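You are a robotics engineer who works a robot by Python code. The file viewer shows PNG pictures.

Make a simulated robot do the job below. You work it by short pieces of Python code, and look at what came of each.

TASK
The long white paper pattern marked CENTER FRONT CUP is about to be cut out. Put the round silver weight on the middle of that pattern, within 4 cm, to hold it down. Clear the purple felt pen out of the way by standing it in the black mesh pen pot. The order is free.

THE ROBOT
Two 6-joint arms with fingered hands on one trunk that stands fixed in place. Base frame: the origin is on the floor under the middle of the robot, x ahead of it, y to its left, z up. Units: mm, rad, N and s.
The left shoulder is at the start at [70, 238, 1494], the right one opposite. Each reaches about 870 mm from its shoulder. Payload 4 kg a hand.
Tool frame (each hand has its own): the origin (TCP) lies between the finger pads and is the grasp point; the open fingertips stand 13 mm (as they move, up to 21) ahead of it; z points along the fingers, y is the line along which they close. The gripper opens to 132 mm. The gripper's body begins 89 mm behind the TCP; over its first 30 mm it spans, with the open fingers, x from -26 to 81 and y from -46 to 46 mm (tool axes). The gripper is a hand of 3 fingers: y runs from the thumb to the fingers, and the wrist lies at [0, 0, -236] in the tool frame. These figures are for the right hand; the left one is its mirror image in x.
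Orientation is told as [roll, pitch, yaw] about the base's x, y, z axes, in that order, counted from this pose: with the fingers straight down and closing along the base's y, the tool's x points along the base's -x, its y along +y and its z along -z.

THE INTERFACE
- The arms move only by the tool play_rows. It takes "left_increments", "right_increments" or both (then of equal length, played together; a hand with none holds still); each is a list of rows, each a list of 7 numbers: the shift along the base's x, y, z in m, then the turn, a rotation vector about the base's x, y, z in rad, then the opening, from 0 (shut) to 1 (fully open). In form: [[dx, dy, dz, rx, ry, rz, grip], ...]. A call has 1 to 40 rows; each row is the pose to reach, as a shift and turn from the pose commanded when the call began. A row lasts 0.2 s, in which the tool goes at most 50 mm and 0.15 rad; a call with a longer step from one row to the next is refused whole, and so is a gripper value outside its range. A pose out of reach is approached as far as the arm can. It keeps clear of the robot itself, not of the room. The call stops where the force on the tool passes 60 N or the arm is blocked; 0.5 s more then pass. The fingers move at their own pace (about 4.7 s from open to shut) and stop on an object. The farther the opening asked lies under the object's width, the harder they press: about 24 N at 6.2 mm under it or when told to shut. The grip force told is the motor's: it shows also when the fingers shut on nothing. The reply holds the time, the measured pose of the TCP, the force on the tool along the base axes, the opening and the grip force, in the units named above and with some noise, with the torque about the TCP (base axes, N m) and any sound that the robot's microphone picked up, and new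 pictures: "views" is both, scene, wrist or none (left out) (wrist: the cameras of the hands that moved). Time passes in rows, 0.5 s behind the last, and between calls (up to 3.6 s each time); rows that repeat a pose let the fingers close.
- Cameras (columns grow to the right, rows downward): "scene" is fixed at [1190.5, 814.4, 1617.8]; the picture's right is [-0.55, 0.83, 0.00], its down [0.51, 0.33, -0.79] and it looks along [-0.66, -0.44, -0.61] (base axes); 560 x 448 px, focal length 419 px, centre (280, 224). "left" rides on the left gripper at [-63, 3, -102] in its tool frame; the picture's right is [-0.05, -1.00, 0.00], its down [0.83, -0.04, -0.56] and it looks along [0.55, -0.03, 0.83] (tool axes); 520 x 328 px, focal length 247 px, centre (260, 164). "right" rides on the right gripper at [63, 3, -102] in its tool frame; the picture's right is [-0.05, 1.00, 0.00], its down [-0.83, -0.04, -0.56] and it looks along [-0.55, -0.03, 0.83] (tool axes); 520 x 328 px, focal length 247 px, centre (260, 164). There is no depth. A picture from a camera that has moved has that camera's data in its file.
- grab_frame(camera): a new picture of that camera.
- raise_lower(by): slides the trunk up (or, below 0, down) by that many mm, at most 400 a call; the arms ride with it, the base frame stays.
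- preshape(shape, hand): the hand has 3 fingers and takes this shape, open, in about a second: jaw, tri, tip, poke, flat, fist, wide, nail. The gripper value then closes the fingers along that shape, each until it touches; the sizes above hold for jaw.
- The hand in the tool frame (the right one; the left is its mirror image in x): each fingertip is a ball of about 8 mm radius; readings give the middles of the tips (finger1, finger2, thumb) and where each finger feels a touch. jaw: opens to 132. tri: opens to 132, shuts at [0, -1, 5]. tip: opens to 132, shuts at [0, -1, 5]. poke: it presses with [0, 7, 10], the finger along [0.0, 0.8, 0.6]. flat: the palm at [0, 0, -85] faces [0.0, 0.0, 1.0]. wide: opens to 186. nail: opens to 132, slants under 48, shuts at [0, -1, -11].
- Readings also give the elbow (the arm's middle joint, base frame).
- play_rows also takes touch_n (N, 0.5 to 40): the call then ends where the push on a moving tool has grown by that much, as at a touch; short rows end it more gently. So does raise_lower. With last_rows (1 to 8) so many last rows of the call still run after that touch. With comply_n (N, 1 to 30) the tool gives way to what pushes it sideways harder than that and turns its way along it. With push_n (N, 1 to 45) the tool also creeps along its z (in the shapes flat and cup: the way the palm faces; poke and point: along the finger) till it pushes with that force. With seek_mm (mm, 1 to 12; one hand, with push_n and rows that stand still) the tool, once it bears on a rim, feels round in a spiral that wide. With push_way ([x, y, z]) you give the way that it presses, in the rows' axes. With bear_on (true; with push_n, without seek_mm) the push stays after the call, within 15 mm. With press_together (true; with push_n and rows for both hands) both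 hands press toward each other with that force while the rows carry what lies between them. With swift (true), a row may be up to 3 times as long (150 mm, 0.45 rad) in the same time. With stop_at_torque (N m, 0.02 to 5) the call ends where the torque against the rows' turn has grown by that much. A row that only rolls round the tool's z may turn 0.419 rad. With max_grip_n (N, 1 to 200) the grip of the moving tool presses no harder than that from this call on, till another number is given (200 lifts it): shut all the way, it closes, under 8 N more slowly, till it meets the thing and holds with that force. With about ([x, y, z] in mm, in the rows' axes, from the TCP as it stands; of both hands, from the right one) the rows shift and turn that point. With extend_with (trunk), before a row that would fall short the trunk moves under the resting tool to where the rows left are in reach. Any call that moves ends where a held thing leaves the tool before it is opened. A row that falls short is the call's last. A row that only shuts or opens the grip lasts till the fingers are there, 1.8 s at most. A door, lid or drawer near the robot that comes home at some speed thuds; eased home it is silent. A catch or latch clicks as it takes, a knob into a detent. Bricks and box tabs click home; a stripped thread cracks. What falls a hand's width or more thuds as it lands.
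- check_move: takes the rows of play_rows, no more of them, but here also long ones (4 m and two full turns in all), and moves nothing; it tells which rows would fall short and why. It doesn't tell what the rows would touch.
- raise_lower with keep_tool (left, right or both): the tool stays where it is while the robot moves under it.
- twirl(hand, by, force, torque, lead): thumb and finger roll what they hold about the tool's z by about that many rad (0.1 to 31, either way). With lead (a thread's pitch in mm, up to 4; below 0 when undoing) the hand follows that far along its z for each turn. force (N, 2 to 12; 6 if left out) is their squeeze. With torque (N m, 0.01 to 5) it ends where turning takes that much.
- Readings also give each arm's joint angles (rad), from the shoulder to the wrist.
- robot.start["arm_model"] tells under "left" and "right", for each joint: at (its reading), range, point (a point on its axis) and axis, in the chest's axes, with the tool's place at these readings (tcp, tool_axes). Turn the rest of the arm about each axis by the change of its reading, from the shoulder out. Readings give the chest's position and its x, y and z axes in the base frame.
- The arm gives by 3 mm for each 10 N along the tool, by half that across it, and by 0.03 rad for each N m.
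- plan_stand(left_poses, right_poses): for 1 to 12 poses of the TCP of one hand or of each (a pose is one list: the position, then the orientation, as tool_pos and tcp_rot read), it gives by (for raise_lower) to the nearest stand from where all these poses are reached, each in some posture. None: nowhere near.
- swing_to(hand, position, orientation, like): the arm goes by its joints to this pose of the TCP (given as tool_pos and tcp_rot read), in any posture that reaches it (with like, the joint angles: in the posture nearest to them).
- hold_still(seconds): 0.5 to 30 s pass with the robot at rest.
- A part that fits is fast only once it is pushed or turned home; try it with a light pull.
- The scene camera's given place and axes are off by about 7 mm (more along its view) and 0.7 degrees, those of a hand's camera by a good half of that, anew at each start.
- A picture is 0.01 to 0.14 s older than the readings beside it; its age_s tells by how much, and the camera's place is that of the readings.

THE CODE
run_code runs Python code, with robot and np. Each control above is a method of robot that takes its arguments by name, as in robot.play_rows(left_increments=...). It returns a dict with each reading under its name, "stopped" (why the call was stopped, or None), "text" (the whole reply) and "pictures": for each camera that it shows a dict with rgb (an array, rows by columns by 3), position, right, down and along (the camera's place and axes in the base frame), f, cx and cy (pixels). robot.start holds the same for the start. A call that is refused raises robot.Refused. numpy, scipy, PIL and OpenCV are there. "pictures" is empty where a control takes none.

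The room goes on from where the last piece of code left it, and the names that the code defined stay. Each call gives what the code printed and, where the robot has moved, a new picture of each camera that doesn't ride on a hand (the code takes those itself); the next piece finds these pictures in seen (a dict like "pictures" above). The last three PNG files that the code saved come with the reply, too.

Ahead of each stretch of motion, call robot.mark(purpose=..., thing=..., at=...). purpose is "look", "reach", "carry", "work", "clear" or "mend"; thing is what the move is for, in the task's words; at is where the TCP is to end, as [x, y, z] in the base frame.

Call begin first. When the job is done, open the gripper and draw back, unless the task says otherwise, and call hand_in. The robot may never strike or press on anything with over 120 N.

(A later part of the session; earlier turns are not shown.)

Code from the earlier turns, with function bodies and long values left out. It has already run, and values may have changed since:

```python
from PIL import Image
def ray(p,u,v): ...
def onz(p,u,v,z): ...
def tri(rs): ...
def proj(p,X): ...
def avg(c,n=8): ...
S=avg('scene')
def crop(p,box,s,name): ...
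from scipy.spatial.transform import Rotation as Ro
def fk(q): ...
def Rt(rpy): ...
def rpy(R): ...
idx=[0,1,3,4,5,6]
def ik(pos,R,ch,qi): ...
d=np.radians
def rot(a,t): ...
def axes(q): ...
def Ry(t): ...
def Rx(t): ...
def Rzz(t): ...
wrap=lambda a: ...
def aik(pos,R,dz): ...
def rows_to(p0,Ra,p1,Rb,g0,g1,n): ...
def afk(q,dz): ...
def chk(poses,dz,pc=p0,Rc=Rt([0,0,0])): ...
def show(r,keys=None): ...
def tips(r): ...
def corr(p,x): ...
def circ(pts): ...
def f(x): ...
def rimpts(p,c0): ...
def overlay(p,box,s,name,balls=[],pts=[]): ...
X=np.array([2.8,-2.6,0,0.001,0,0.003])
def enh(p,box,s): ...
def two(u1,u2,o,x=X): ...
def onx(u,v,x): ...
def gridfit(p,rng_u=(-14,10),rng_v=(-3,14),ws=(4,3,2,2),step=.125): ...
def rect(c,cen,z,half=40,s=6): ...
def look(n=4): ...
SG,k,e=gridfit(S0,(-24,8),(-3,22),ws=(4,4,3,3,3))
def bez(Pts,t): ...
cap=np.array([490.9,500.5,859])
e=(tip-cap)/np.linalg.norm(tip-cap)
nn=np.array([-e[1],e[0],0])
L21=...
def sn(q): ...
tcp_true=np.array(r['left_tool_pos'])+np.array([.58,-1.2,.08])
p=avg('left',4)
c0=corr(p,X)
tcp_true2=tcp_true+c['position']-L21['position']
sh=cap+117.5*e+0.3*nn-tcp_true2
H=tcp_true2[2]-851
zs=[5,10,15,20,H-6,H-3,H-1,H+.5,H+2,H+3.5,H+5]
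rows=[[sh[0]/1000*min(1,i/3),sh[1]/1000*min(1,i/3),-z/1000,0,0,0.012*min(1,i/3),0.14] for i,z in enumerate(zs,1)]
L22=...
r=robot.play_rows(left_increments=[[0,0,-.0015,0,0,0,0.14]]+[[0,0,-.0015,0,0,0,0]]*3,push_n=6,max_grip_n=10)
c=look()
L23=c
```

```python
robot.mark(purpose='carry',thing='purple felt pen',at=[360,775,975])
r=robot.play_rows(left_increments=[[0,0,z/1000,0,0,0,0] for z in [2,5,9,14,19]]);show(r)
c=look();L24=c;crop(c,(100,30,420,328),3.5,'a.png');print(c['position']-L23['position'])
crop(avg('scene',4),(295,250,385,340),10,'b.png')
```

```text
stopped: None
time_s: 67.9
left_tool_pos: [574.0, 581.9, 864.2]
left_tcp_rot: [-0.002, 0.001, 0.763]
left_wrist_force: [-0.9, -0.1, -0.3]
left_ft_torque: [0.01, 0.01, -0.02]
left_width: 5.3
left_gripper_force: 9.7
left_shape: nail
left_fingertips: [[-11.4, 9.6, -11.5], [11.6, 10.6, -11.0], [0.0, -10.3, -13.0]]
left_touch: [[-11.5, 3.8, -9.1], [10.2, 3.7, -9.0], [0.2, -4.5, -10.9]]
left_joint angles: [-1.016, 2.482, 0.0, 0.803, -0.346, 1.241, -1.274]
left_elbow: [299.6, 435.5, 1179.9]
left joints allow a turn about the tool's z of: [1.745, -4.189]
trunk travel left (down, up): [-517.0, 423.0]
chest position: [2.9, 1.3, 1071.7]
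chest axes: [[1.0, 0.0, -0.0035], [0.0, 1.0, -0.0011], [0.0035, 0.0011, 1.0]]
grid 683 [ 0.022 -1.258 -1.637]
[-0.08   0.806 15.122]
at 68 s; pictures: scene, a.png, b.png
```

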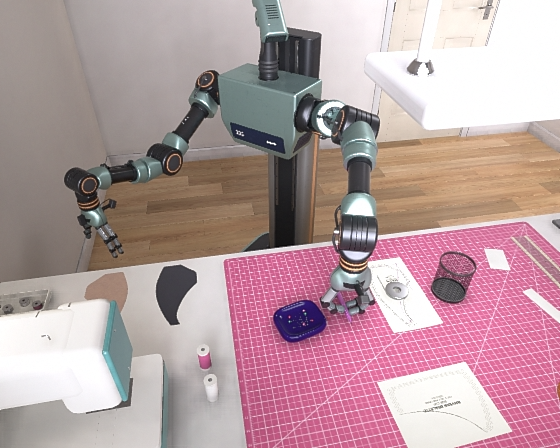

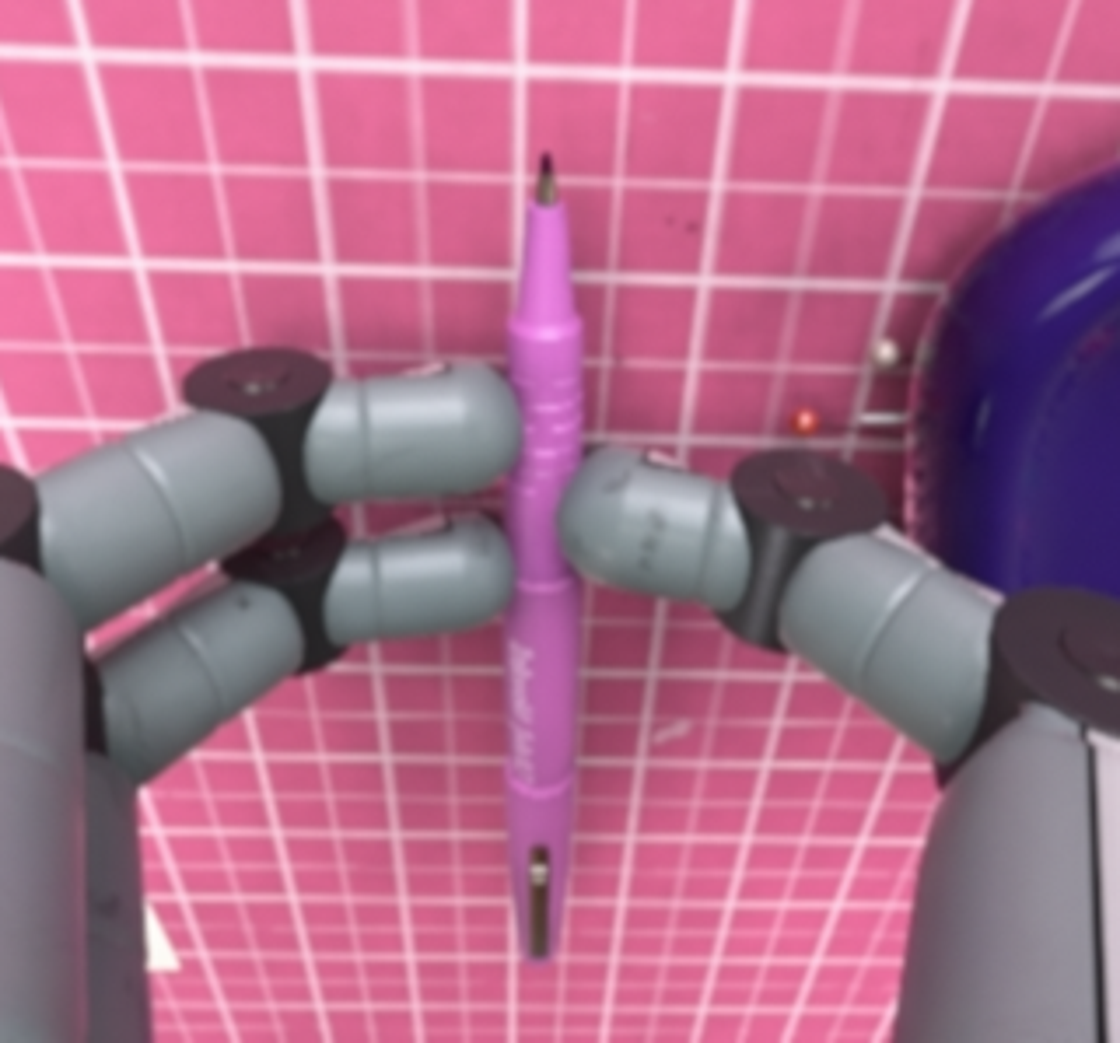

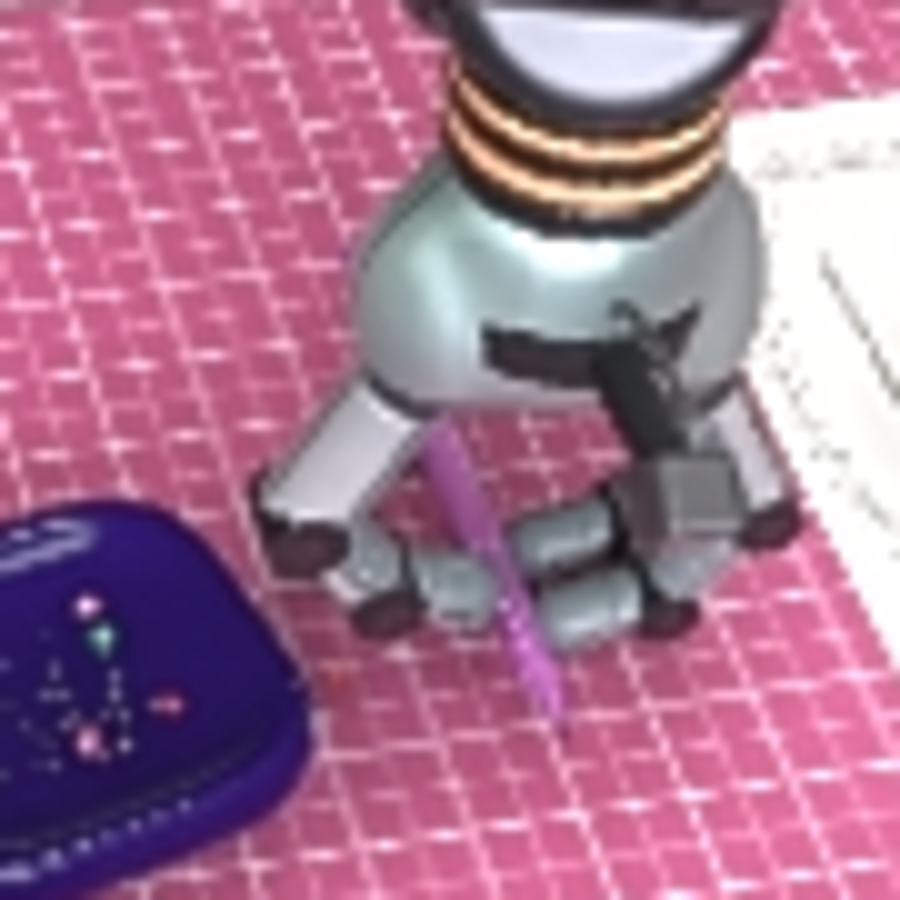

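```python
pot=np.array([366,761,0.]);capT=np.array([120,0,-3.5])
pc=np.array([573.7,581.8,863.5]);Rc=Rt([0,0,0.763])
def plan(ph,pit,n=18,verbose=False):
    u=np.array([np.cos(d(ph)),np.sin(d(ph)),0]);Re=Rt(d([0,-pit,ph]))
    pe=pot+[0,0,972]+2*u-Re@capT;pf=pot+[0,0,858]-24*u-Re@capT
    rows=[];mm=[];Rl=Rc;pl=pc
    for i in range(1,n+1):
        t=i/n;s=t*t*(3-2*t)
        p=bez([pc,pc+[-15,15,130],[450,710,1110],pe],s)
        R=Rt([0,-d(pit)*s,0.763+(d(ph)-0.763)*s])
        sol=aik(p,R,-423).get((1,0));mm.append(sol[1] if sol else -9)
        if verbose: print(i,p.round(),'cap',(p+R@capT).round(),round(np.linalg.norm((p+R@capT-pot)[:2])),sol[0][idx],sol[2].round(),round(Ro.from_matrix(R@Rl.T).magnitude(),3),round(np.linalg.norm(p-pl)))
        Rl=R;pl=p
        rows.append([*((p-pc)/1000),*Ro.from_matrix(R@Rc.T).as_rotvec(),0])
    sol=aik(pf,Re,-423).get((1,0))
    return rows,pe,pf,Re,min(mm[4:]),sol
for ph in [110,115,120,125]:
    for pit in [70,73]:
        o=plan(ph,pit);print(ph,pit,o[1].round(),o[2].round(),round(o[4],2),o[5][0][idx] if o[5] else None)
rows,pe,pf,Re,_,_=plan(116,71,19,True)
print(robot.check_move(left_increments=rows+[[*((pf-pc)/1000),*rows[-1][3:]]])['text'])
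```

```text
110 70 [ 350.  805. 1084.] [359. 780. 970.] 0.16 [-0.402  1.925  1.555 -2.327  1.722  0.491]
110 73 [ 352.  799. 1086.] [361. 775. 972.] 0.16 [-0.453  1.961  1.57  -2.327  1.737  0.541]
115 70 [ 346.  803. 1084.] [357. 779. 970.] 0.16 [-0.527  2.043  1.47  -2.155  1.688  0.567]
115 73 [ 349.  798. 1086.] [360. 774. 972.] 0.16 [-0.571  2.075  1.482 -2.158  1.705  0.608]
120 70 [ 343.  801. 1084.] [356. 779. 970.] 0.16 [-0.63   2.127  1.378 -2.012  1.669  0.603]
120 73 [ 346.  796. 1086.] [359. 773. 972.] 0.16 [-0.671  2.157  1.386 -2.015  1.687  0.637]
125 70 [ 339.  799. 1084.] [354. 778. 970.] 0.15 [-0.724  2.193  1.277 -1.885  1.663  0.614]
125 73 [ 343.  794. 1086.] [358. 773. 972.] 0.16 [-0.763  2.222  1.28  -1.888  1.681  0.641]
1 [573. 582. 867.] cap [487. 498. 869.] 289 [-1.021  2.485  0.803 -0.348  1.229 -1.262] [ 301.  434. 1179.] 0.014 3
2 [572. 583. 876.] cap [489. 497. 874.] 291 [-0.963  2.474  0.866 -0.399  1.194 -1.203] [ 293.  436. 1191.] 0.04 9
3 [569. 586. 889.] cap [490. 496. 883.] 292 [-0.88   2.458  0.952 -0.482  1.148 -1.109] [ 280.  440. 1207.] 0.064 14
4 [565. 591. 907.] cap [492. 497. 894.] 293 [-0.782  2.437  1.048 -0.594  1.104 -0.981] [ 263.  445. 1224.] 0.084 19
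5 [558. 598. 928.] cap [492. 500. 907.] 290 [-0.676  2.413  1.145 -0.734  1.075 -0.826] [ 242.  451. 1240.] 0.101 23
6 [549. 607. 952.] cap [492. 506. 920.] 284 [-0.572  2.388  1.234 -0.893  1.068 -0.652] [ 221.  457. 1252.] 0.115 27
7 [536. 620. 976.] cap [490. 517. 934.] 274 [-0.474  2.364  1.312 -1.059  1.089 -0.475] [ 200.  463. 1261.] 0.126 30
8 [ 521.  635. 1000.] cap [486. 533. 948.] 258 [-0.389  2.34   1.377 -1.222  1.137 -0.31 ] [ 181.  468. 1267.] 0.133 32
9 [ 503.  653. 1022.] cap [480. 553. 960.] 237 [-0.319  2.316  1.425 -1.374  1.206 -0.165] [ 166.  473. 1269.] 0.138 34
10 [ 483.  673. 1042.] cap [471. 577. 970.] 212 [-0.267  2.291  1.459 -1.513  1.288 -0.046] [ 154.  479. 1268.] 0.139 34
11 [ 462.  694. 1059.] cap [459. 605. 978.] 182 [-0.232  2.263  1.479 -1.642  1.377  0.049] [ 146.  485. 1264.] 0.138 34
12 [ 441.  714. 1071.] cap [446. 633. 983.] 151 [-0.213  2.231  1.485 -1.762  1.465  0.12 ] [ 140.  491. 1258.] 0.133 33
13 [ 419.  734. 1080.] cap [431. 662. 985.] 118 [-0.207  2.196  1.481 -1.874  1.547  0.173] [ 137.  498. 1249.] 0.126 30
14 [ 400.  753. 1086.] cap [415. 690. 985.] 87 [-0.213  2.16   1.467 -1.976  1.618  0.21 ] [ 136.  504. 1240.] 0.115 28
15 [ 382.  769. 1088.] cap [400. 714. 983.] 58 [-0.227  2.126  1.447 -2.064  1.675  0.236] [ 137.  510. 1230.] 0.101 24
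16 [ 367.  782. 1088.] cap [386. 734. 979.] 33 [-0.247  2.098  1.423 -2.134  1.717  0.255] [ 138.  515. 1221.] 0.084 20
17 [ 356.  792. 1086.] cap [375. 750. 976.] 14 [-0.268  2.077  1.401 -2.184  1.745  0.269] [ 139.  518. 1214.] 0.064 15
18 [ 349.  799. 1085.] cap [368. 759. 973.] 2 [-0.284  2.065  1.384 -2.213  1.76   0.278] [ 141.  520. 1209.] 0.04 10
19 [ 347.  801. 1084.] cap [365. 763. 972.] 2 [-0.29   2.06   1.378 -2.223  1.765  0.281] [ 141.  521. 1208.] 0.014 3
every row is in reach
left fingertips at the last pose, as now bent (base frame): [[353.0, 768.0, 987.0], [356.0, 761.0, 964.0], [374.0, 772.0, 976.0]]
at 68 s; pictures: scene
```

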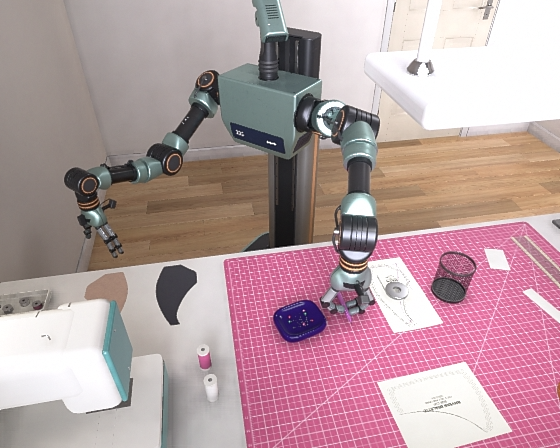

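```python
robot.mark(purpose='carry',thing='purple felt pen',at=pf.round().tolist())
r=robot.play_rows(left_increments=rows);show(r)
p=avg('left',4);c=corr(p,X);L25=c
Rm=Rt(r['left_tcp_rot']);pm=np.array(r['left_tool_pos'])
ring=lambda z,rr=41:[pot+[rr*np.cos(a),rr*np.sin(a),z] for a in np.linspace(0,6.28,24)]
overlay(c,(0,0,520,328),2.5,'a.png',[],ring(950)+[pm+Rm@capT])
def scene():
    s=dict(SG);s['rgb']=avg('scene',6)['rgb'];return s
s=scene();overlay(s,(380,150,540,320),6,'b.png',[],ring(950)+[pm+Rm@capT,pm+Rm@np.array([-42,0,-9])])
```

```text
stopped: None
time_s: 72.1
left_tool_pos: [346.9, 801.7, 1084.6]
left_tcp_rot: [-0.003, -1.243, 2.032]
left_wrist_force: [-0.9, -1.0, -1.6]
left_ft_torque: [0.02, 0.02, 0.01]
left_width: 4.0
left_gripper_force: 10.2
left_shape: nail
left_fingertips: [[-11.6, 9.5, -11.4], [11.6, 10.6, -11.0], [0.3, -12.1, -12.1]]
left_touch: [[-12.2, 3.0, -8.7], [11.4, 4.2, -8.3], [0.1, -5.2, -9.6]]
left_joint angles: [-0.272, 2.054, 0.0, 1.386, -2.236, 1.78, 0.278]
left_elbow: [135.7, 521.5, 1205.6]
left joints allow a turn about the tool's z of: [3.142, -2.618]
trunk travel left (down, up): [-517.0, 423.0]
chest position: [3.4, 1.4, 1069.8]
chest axes: [[1.0, 0.0, -0.003], [0.0, 1.0, -0.0013], [0.003, 0.0013, 1.0]]
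at 72 s; pictures: scene, a.png, b.png
```

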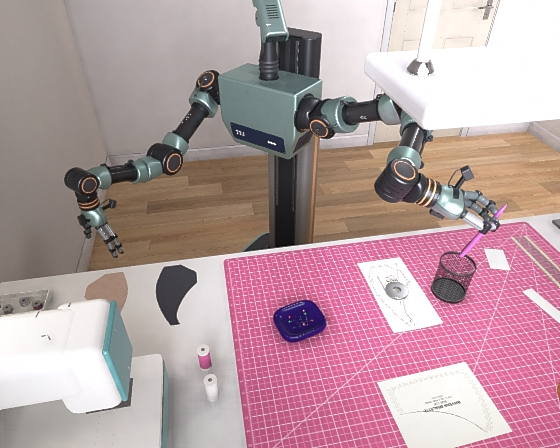

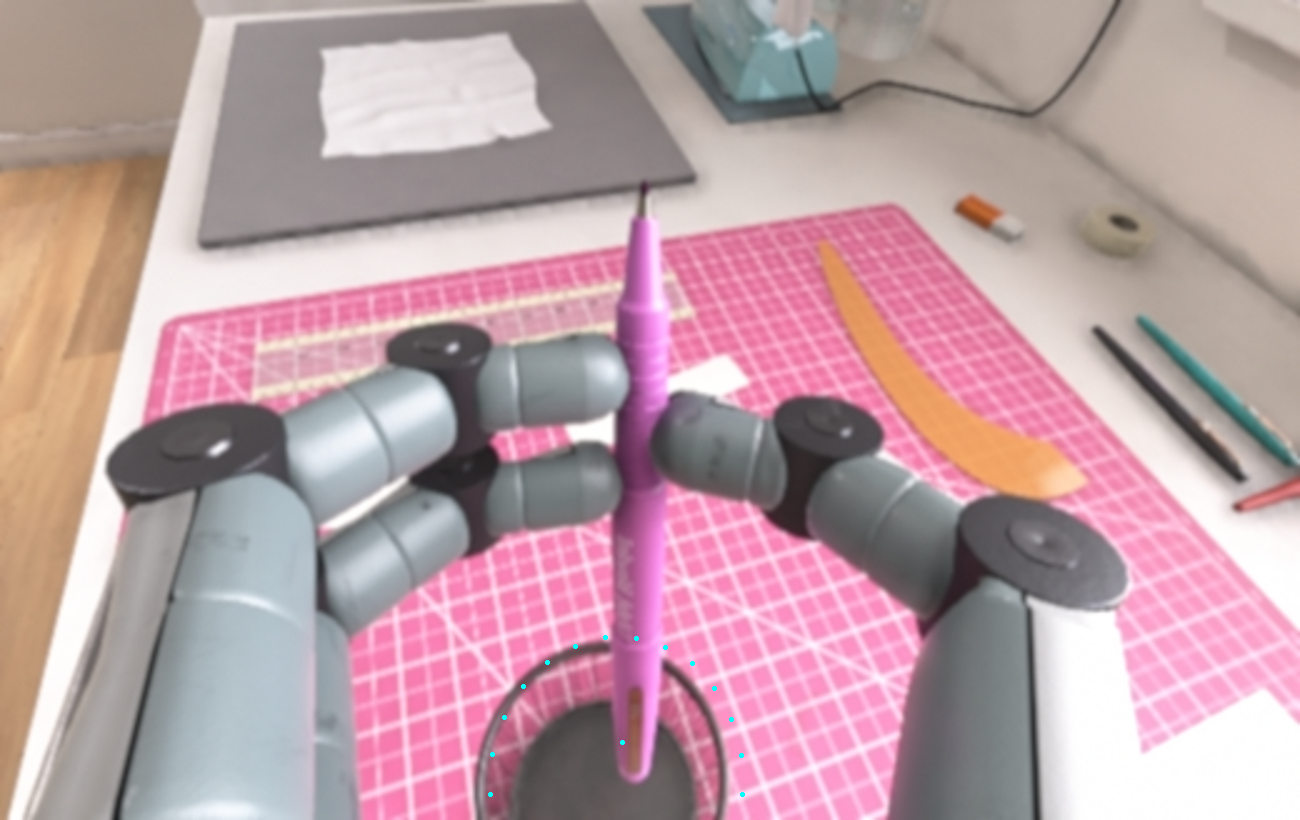

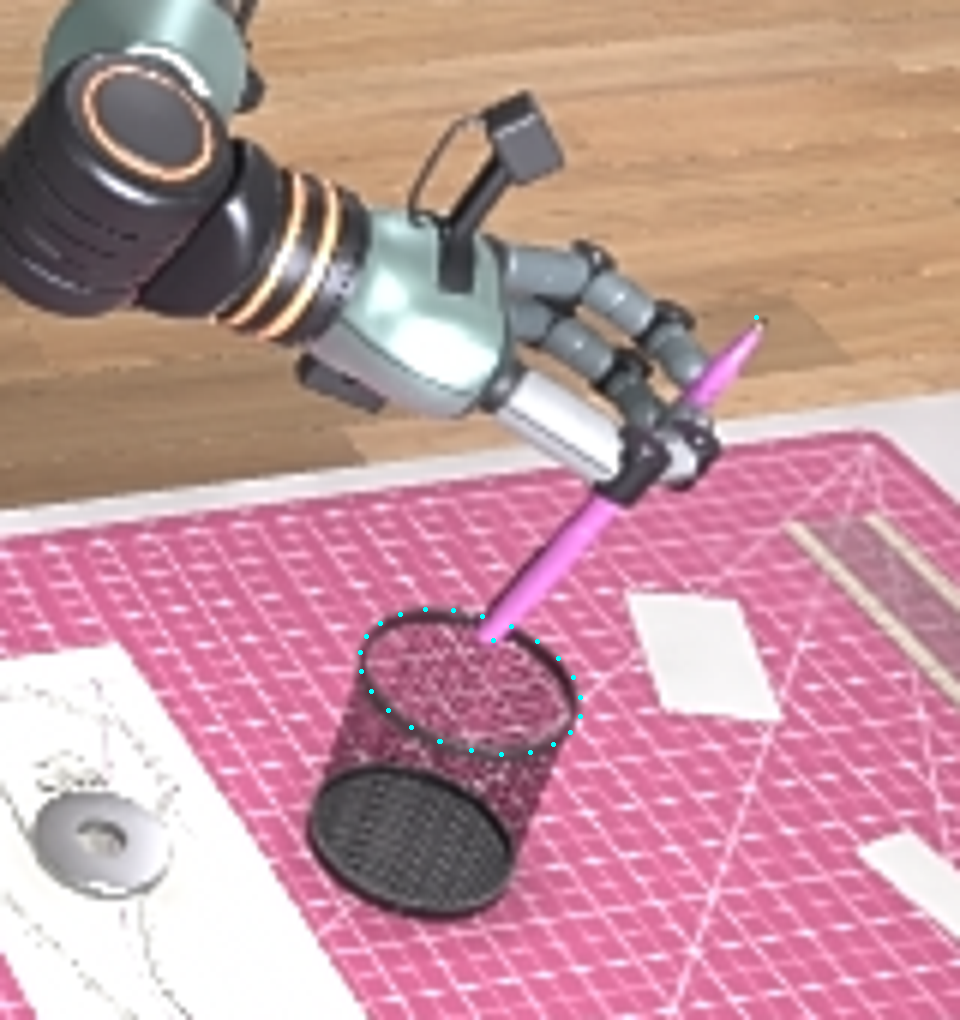

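```python
rimH=np.array([(480,800),(487,745),(510,698),(550,662),(595,648),(670,664),(705,705),(720,760),(720,810)])/2.5
for z in [946,950,954]: print(z,circ(np.array([onz(c,*u,z) for u in rimH])))
capw,er=tri([ray(c,634/2.5,776/2.5),ray(s,380+485/6,150+637/6)]);print(capw,er,Rm.T@(capw-pm))
cg,k,_=gridfit(c,(-26,-8),(-3,20),ws=(5,4,3,3,3));print(k,_,cg['position']-c['position'])
for z in [946,950,954]: print(z,circ(np.array([onz(cg,*u,z) for u in rimH])))
print(tri([ray(cg,634/2.5,776/2.5),ray(s,380+485/6,150+637/6)]))
```

```text
946 (array([362.026, 758.214]), np.float64(79.49037935618995))
950 (array([362.327, 757.787]), np.float64(78.13630500947426))
954 (array([362.627, 757.361]), np.float64(76.78223066266266))
[372.747 759.32  977.306] [np.float64(1.9960755509735064), np.float64(1.9960755509736425)] [117.503  -4.323 -12.265]
313 0.03288124313217565 [-4.28  -3.271 -0.295]
946 (array([359.82 , 755.993]), np.float64(79.3695094961079))
950 (array([360.086, 755.548]), np.float64(78.01579090394458))
954 (array([360.351, 755.103]), np.float64(76.66207231183556))
(array([370.021, 758.146, 974.909]), [np.float64(3.0361940992568686), np.float64(3.036194099257052)])
at 72 s; pictures: none, as the robot has not moved
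```

```python
u=np.array([-0.445,0.896,0]);yl=np.array([-0.896,-0.445,0])
rows=[];n=8
for i in range(1,n+1):
    t=i/n;s_=t*t*(3-2*t)
    q=7*yl*min(1,s_*2.5)-20*u*s_+np.array([0,0,-109*s_])
    rows.append([*(q/1000),0,0,0,0])
r=robot.play_rows(left_increments=rows);show(r)
if r['stopped'] is None:
    r=robot.play_rows(left_increments=[[0,0,-z/1000,0,0,0,0] for z in [2.5,4.5,6.5,8,9.5,11]],touch_n=1.8);show(r)
p=avg('left',4);c=corr(p,X);L26=c
Rm=Rt(r['left_tcp_rot']);pm=np.array(r['left_tool_pos'])
crop(c,(0,0,520,328),2.5,'a.png')
s=scene();crop(s,(380,190,520,320),7,'b.png')
```

```text
stopped: None
time_s: 74.2
left_tool_pos: [350.0, 780.9, 976.4]
left_tcp_rot: [-0.001, -1.243, 2.032]
left_wrist_force: [-0.4, -0.1, -0.2]
left_ft_torque: [0.0, 0.02, -0.01]
left_width: 4.0
left_gripper_force: 10.1
left_shape: nail
left_fingertips: [[-11.6, 9.5, -11.4], [11.6, 10.6, -11.0], [0.3, -12.1, -12.1]]
left_touch: [[-12.3, 2.7, -10.0], [10.3, 4.7, -8.0], [0.6, -4.7, -9.9]]
left_joint angles: [-0.475, 2.004, 0.0, 1.492, -2.21, 1.751, 0.55]
left_elbow: [156.9, 529.0, 1178.7]
left joints allow a turn about the tool's z of: [3.491, -2.443]
trunk travel left (down, up): [-517.0, 423.0]
chest position: [3.3, 1.4, 1069.8]
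chest axes: [[1.0, 0.0, -0.0029], [0.0, 1.0, -0.0013], [0.0029, 0.0013, 1.0]]
stopped: None
time_s: 75.7
left_tool_pos: [349.1, 780.2, 965.7]
left_tcp_rot: [-0.003, -1.243, 2.032]
left_wrist_force: [-0.3, -0.9, 0.9]
left_ft_torque: [-0.01, 0.0, -0.01]
left_width: 4.4
left_gripper_force: 9.7
left_shape: nail
left_fingertips: [[-11.5, 9.5, -12.0], [11.6, 10.6, -11.0], [0.3, -12.1, -12.1]]
left_touch: [[-11.9, 3.5, -10.4], [11.2, 3.9, -8.6], [-0.2, -5.1, -10.0]]
left_joint angles: [-0.499, 2.002, 0.0, 1.492, -2.206, 1.738, 0.574]
left_elbow: [161.6, 529.4, 1174.7]
left joints allow a turn about the tool's z of: [3.491, -2.443]
trunk travel left (down, up): [-517.0, 423.0]
chest position: [3.3, 1.4, 1069.8]
chest axes: [[1.0, 0.0, -0.0029], [0.0, 1.0, -0.0013], [0.0029, 0.0013, 1.0]]
at 76 s; pictures: scene, a.png, b.png
```

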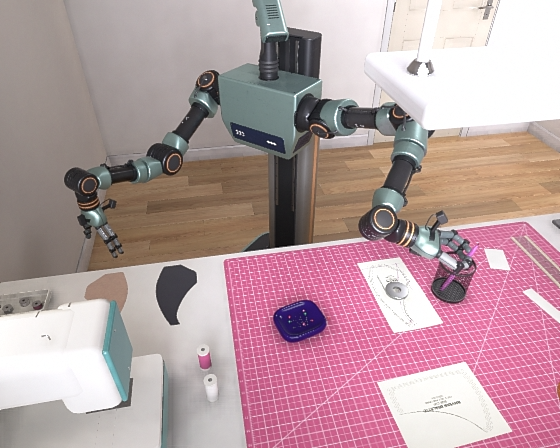

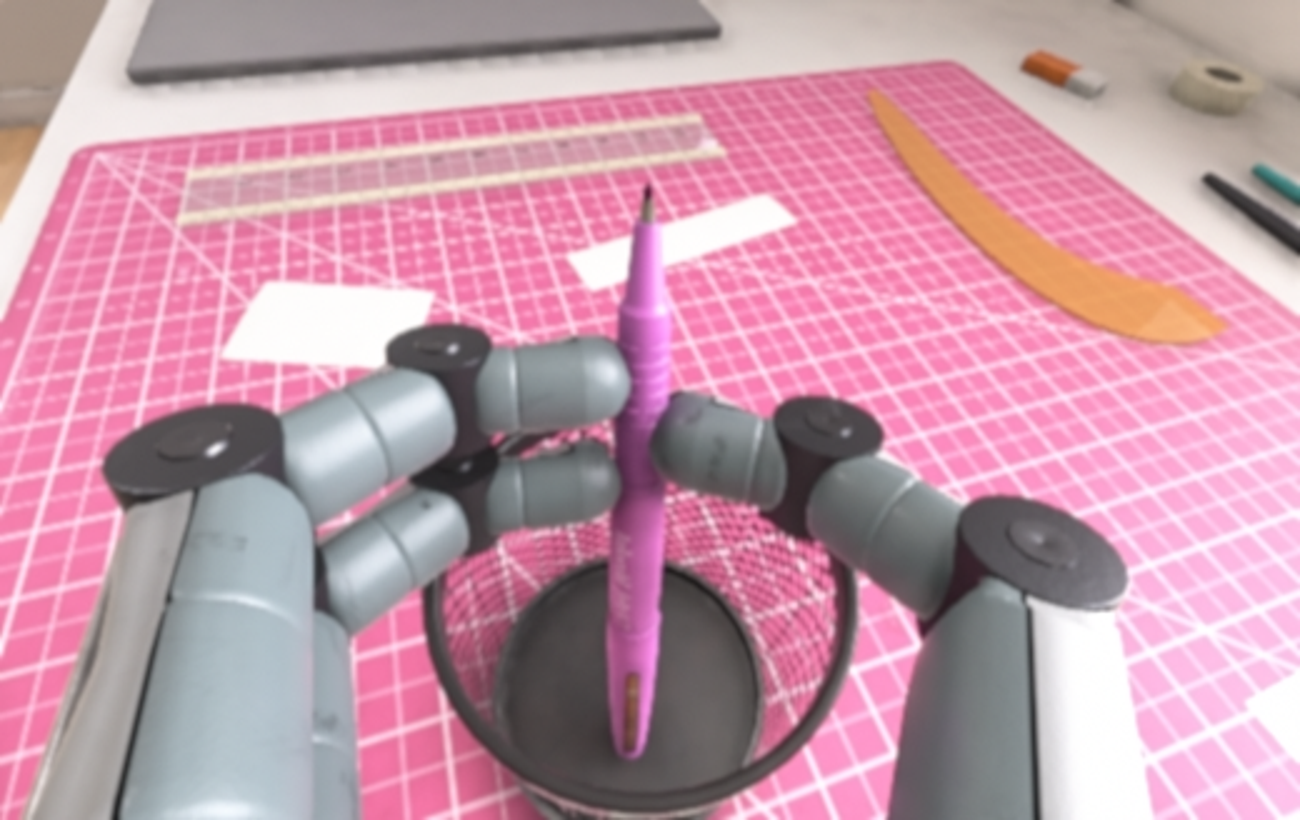

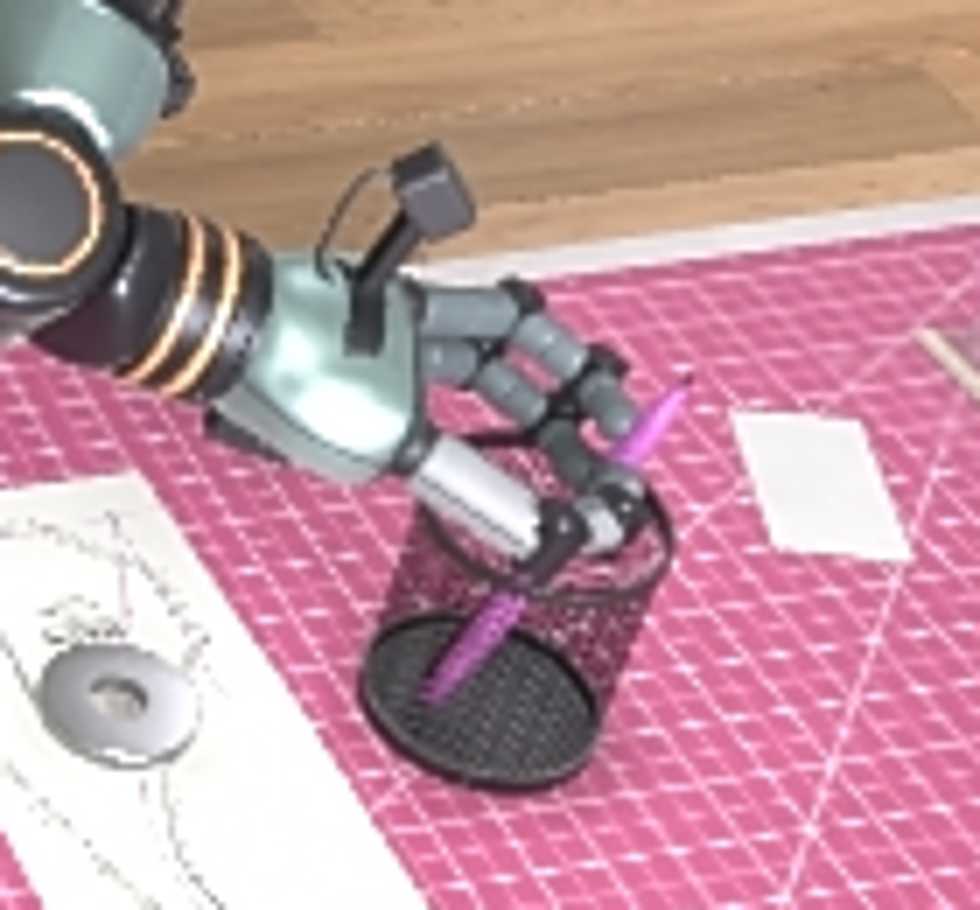

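```python
endp=pm-125*u+[0,0,95]
rows=[[0,0,.001,0,0,0,0.2],[0,0,.002,0,0,0,0.2],[0,0,.004,0,0,0,0.2]]
n=10
for i in range(1,n+1):
    t=i/n;s_=t*t*(3-2*t)
    q=bez([[0,0,4],-20*u+[0,0,50],-125*u+[0,0,95]],s_)
    rv=Ro.from_matrix(Rt([0,-1.243+0.5*s_,2.032-0.35*s_])@Rt([0,-1.243,2.032]).T).as_rotvec()
    rows.append([*(q/1000),*rv,0.2 if i<3 else 1])
t=robot.check_move(left_increments=rows)['text'];print(t)
print(aik(endp,Rt([0,-.743,1.682]),-423).get((1,0)))
if t.startswith('every'):
    robot.mark(purpose='clear',thing='purple felt pen',at=endp.round().tolist())
    r=robot.play_rows(left_increments=rows);show(r)
    p=avg('left',4);c=corr(p,X);L27=c
    crop(c,(0,0,520,328),2.5,'a.png')
    s=scene();crop(s,(330,200,520,350),6,'b.png')
```

```text
every row is in reach
left fingertips at the last pose, as now bent (base frame): [[397.0, 668.0, 1078.0], [397.0, 651.0, 1061.0], [418.0, 662.0, 1070.0]]
(array([-0.037,  2.145,  0.   ,  1.657, -1.73 ,  1.632,  0.192]), np.float64(0.37469943602629585), array([ 105.714,  506.927, 1244.871]))
stopped: None
time_s: 79.0
left_tool_pos: [406.1, 668.3, 1060.5]
left_tcp_rot: [-0.007, -0.738, 1.682]
left_wrist_force: [0.1, -0.3, 0.4]
left_ft_torque: [0.0, 0.02, -0.01]
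left_width: 130.2
left_gripper_force: 0.0
left_shape: nail
left_fingertips: [[-11.9, 74.2, 5.0], [12.1, 72.7, 5.3], [0.1, -75.5, 4.1]]
left_joint angles: [-0.007, 2.129, 0.0, 1.667, -1.74, 1.646, 0.185]
left_elbow: [101.0, 510.4, 1241.5]
left joints allow a turn about the tool's z of: [3.142, -2.793]
trunk travel left (down, up): [-517.0, 423.0]
chest position: [3.2, 1.2, 1069.8]
chest axes: [[1.0, 0.0, -0.0028], [0.0, 1.0, -0.0011], [0.0028, 0.0011, 1.0]]
at 79 s; pictures: scene, a.png, b.png
```

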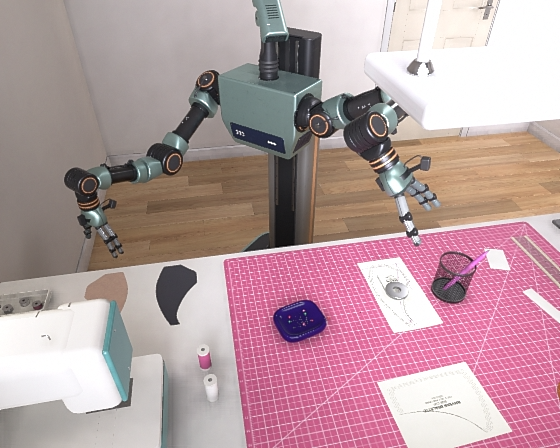

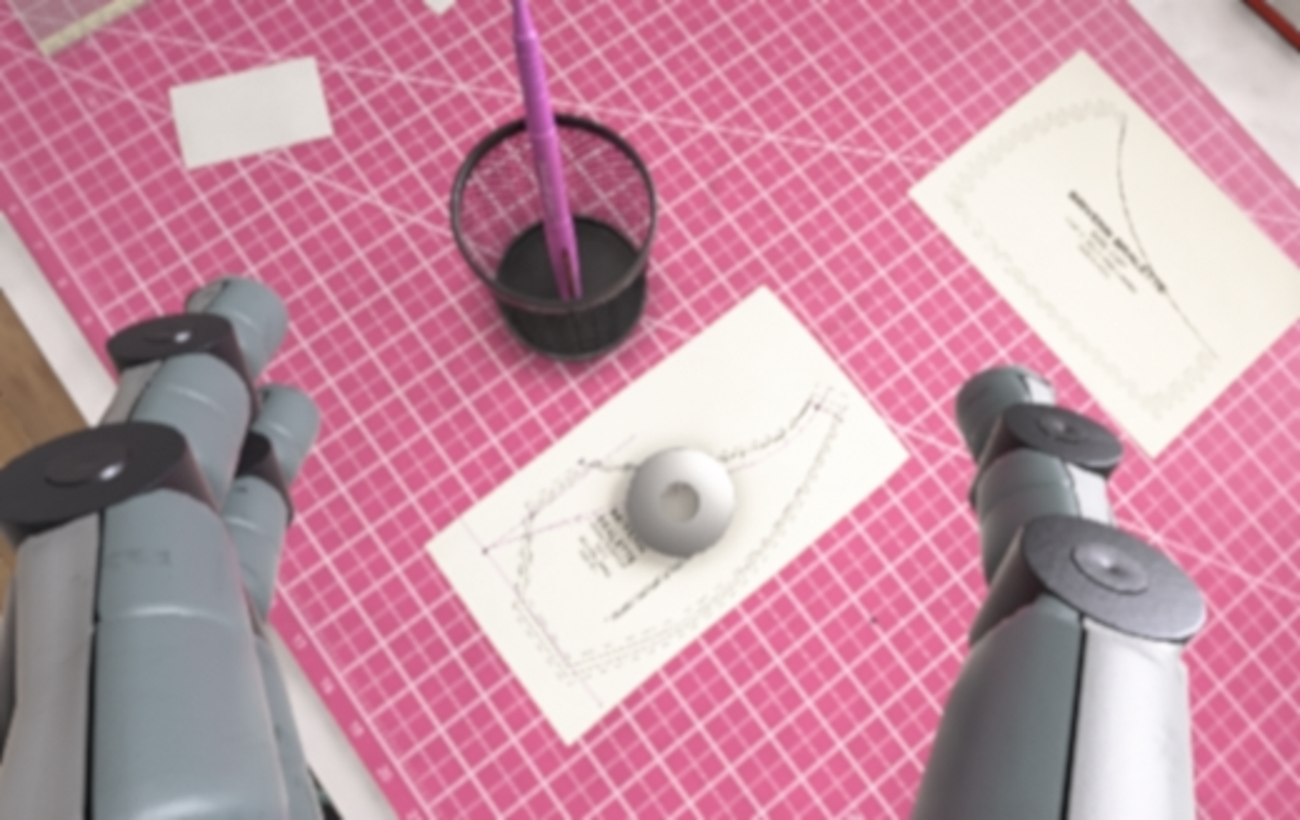

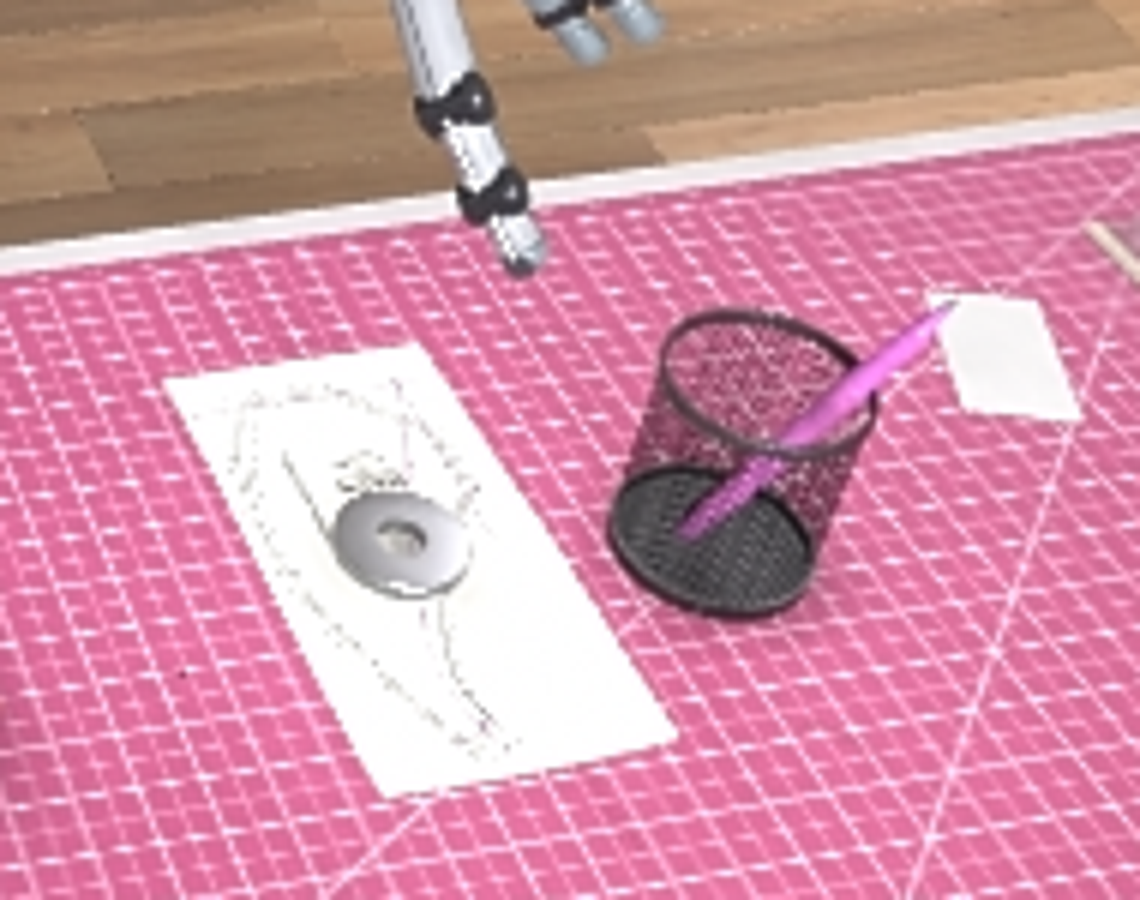

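```python
cs=np.array([onz(c,u_/2.5,v_/2.5,854.5) for u_,v_ in [(425,547),(764,286),(910,456),(568,746)]])
w=onz(c,680/2.5,501/2.5,862);print(cs.mean(0),w,np.linalg.norm((w-cs.mean(0))[:2]))
s=scene()
df=np.abs(s['rgb'].astype(int)-S['rgb']).max(2)
Image.fromarray(np.clip(df*3,0,255).astype(np.uint8)).resize((1120,896)).save('a.png')
```

```text
[431.038 652.096 854.5  ] [434.023 652.63  862.   ] 3.0320028830548567
at 79 s; pictures: a.png
```

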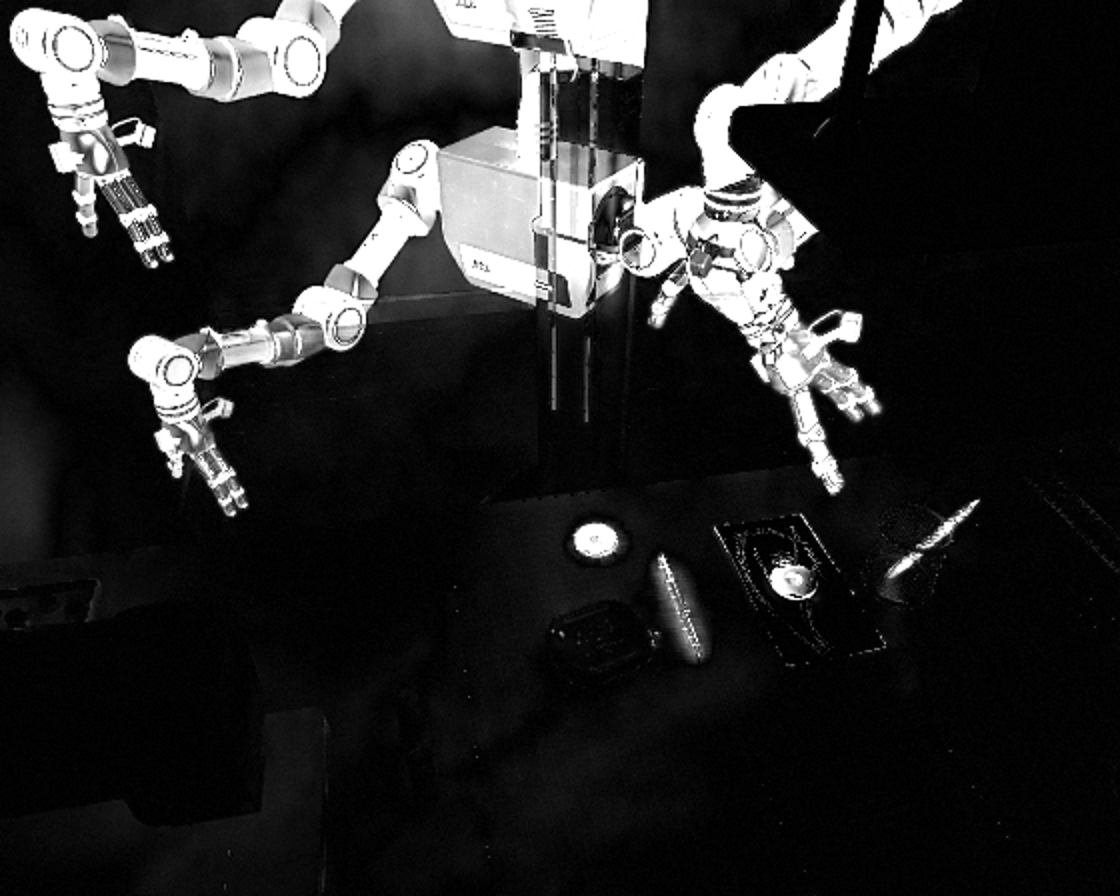

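```python
print('red',onz(L21,756/2.5,277/2.5,856),onz(L24,100+805/3.5,30+420/3.5,856))
print('white',onz(L21,793/2.5,240/2.5,856),onz(L24,100+886/3.5,30+352/3.5,856))
print(proj(SG,onz(L21,756/2.5,277/2.5,856)))
W=Image.new('RGB',(1400,700))
for i,q in enumerate([S,s]): W.paste(Image.fromarray(q['rgb']).crop((300,295,350,345)).resize((700,700),Image.BICUBIC),(700*i,0))
W.save('a.png')
```

```text
red [600.864 553.05  856.   ] [603.422 554.803 856.   ]
white [615.352 554.381 856.   ] [618.014 556.107 856.   ]
[328.953 316.702]
at 79 s; pictures: a.png
```

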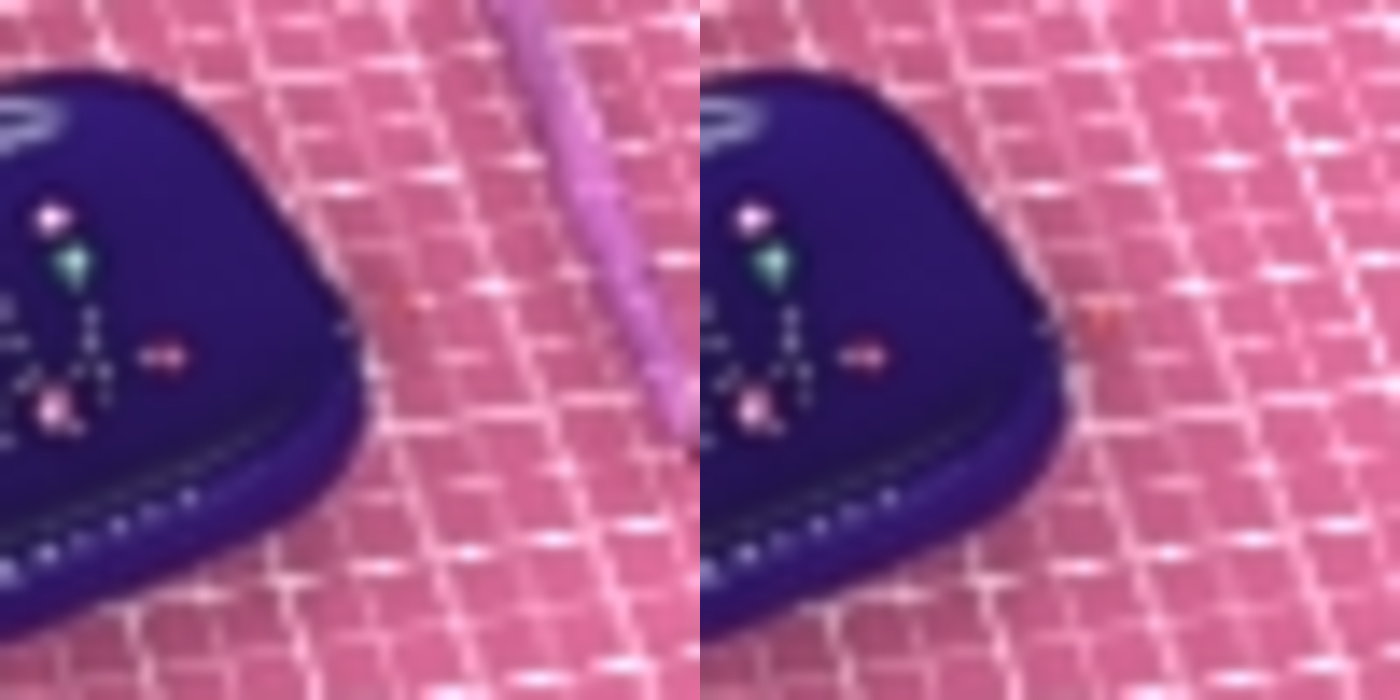

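Request:
hand_in()

```text
Handed in.
```

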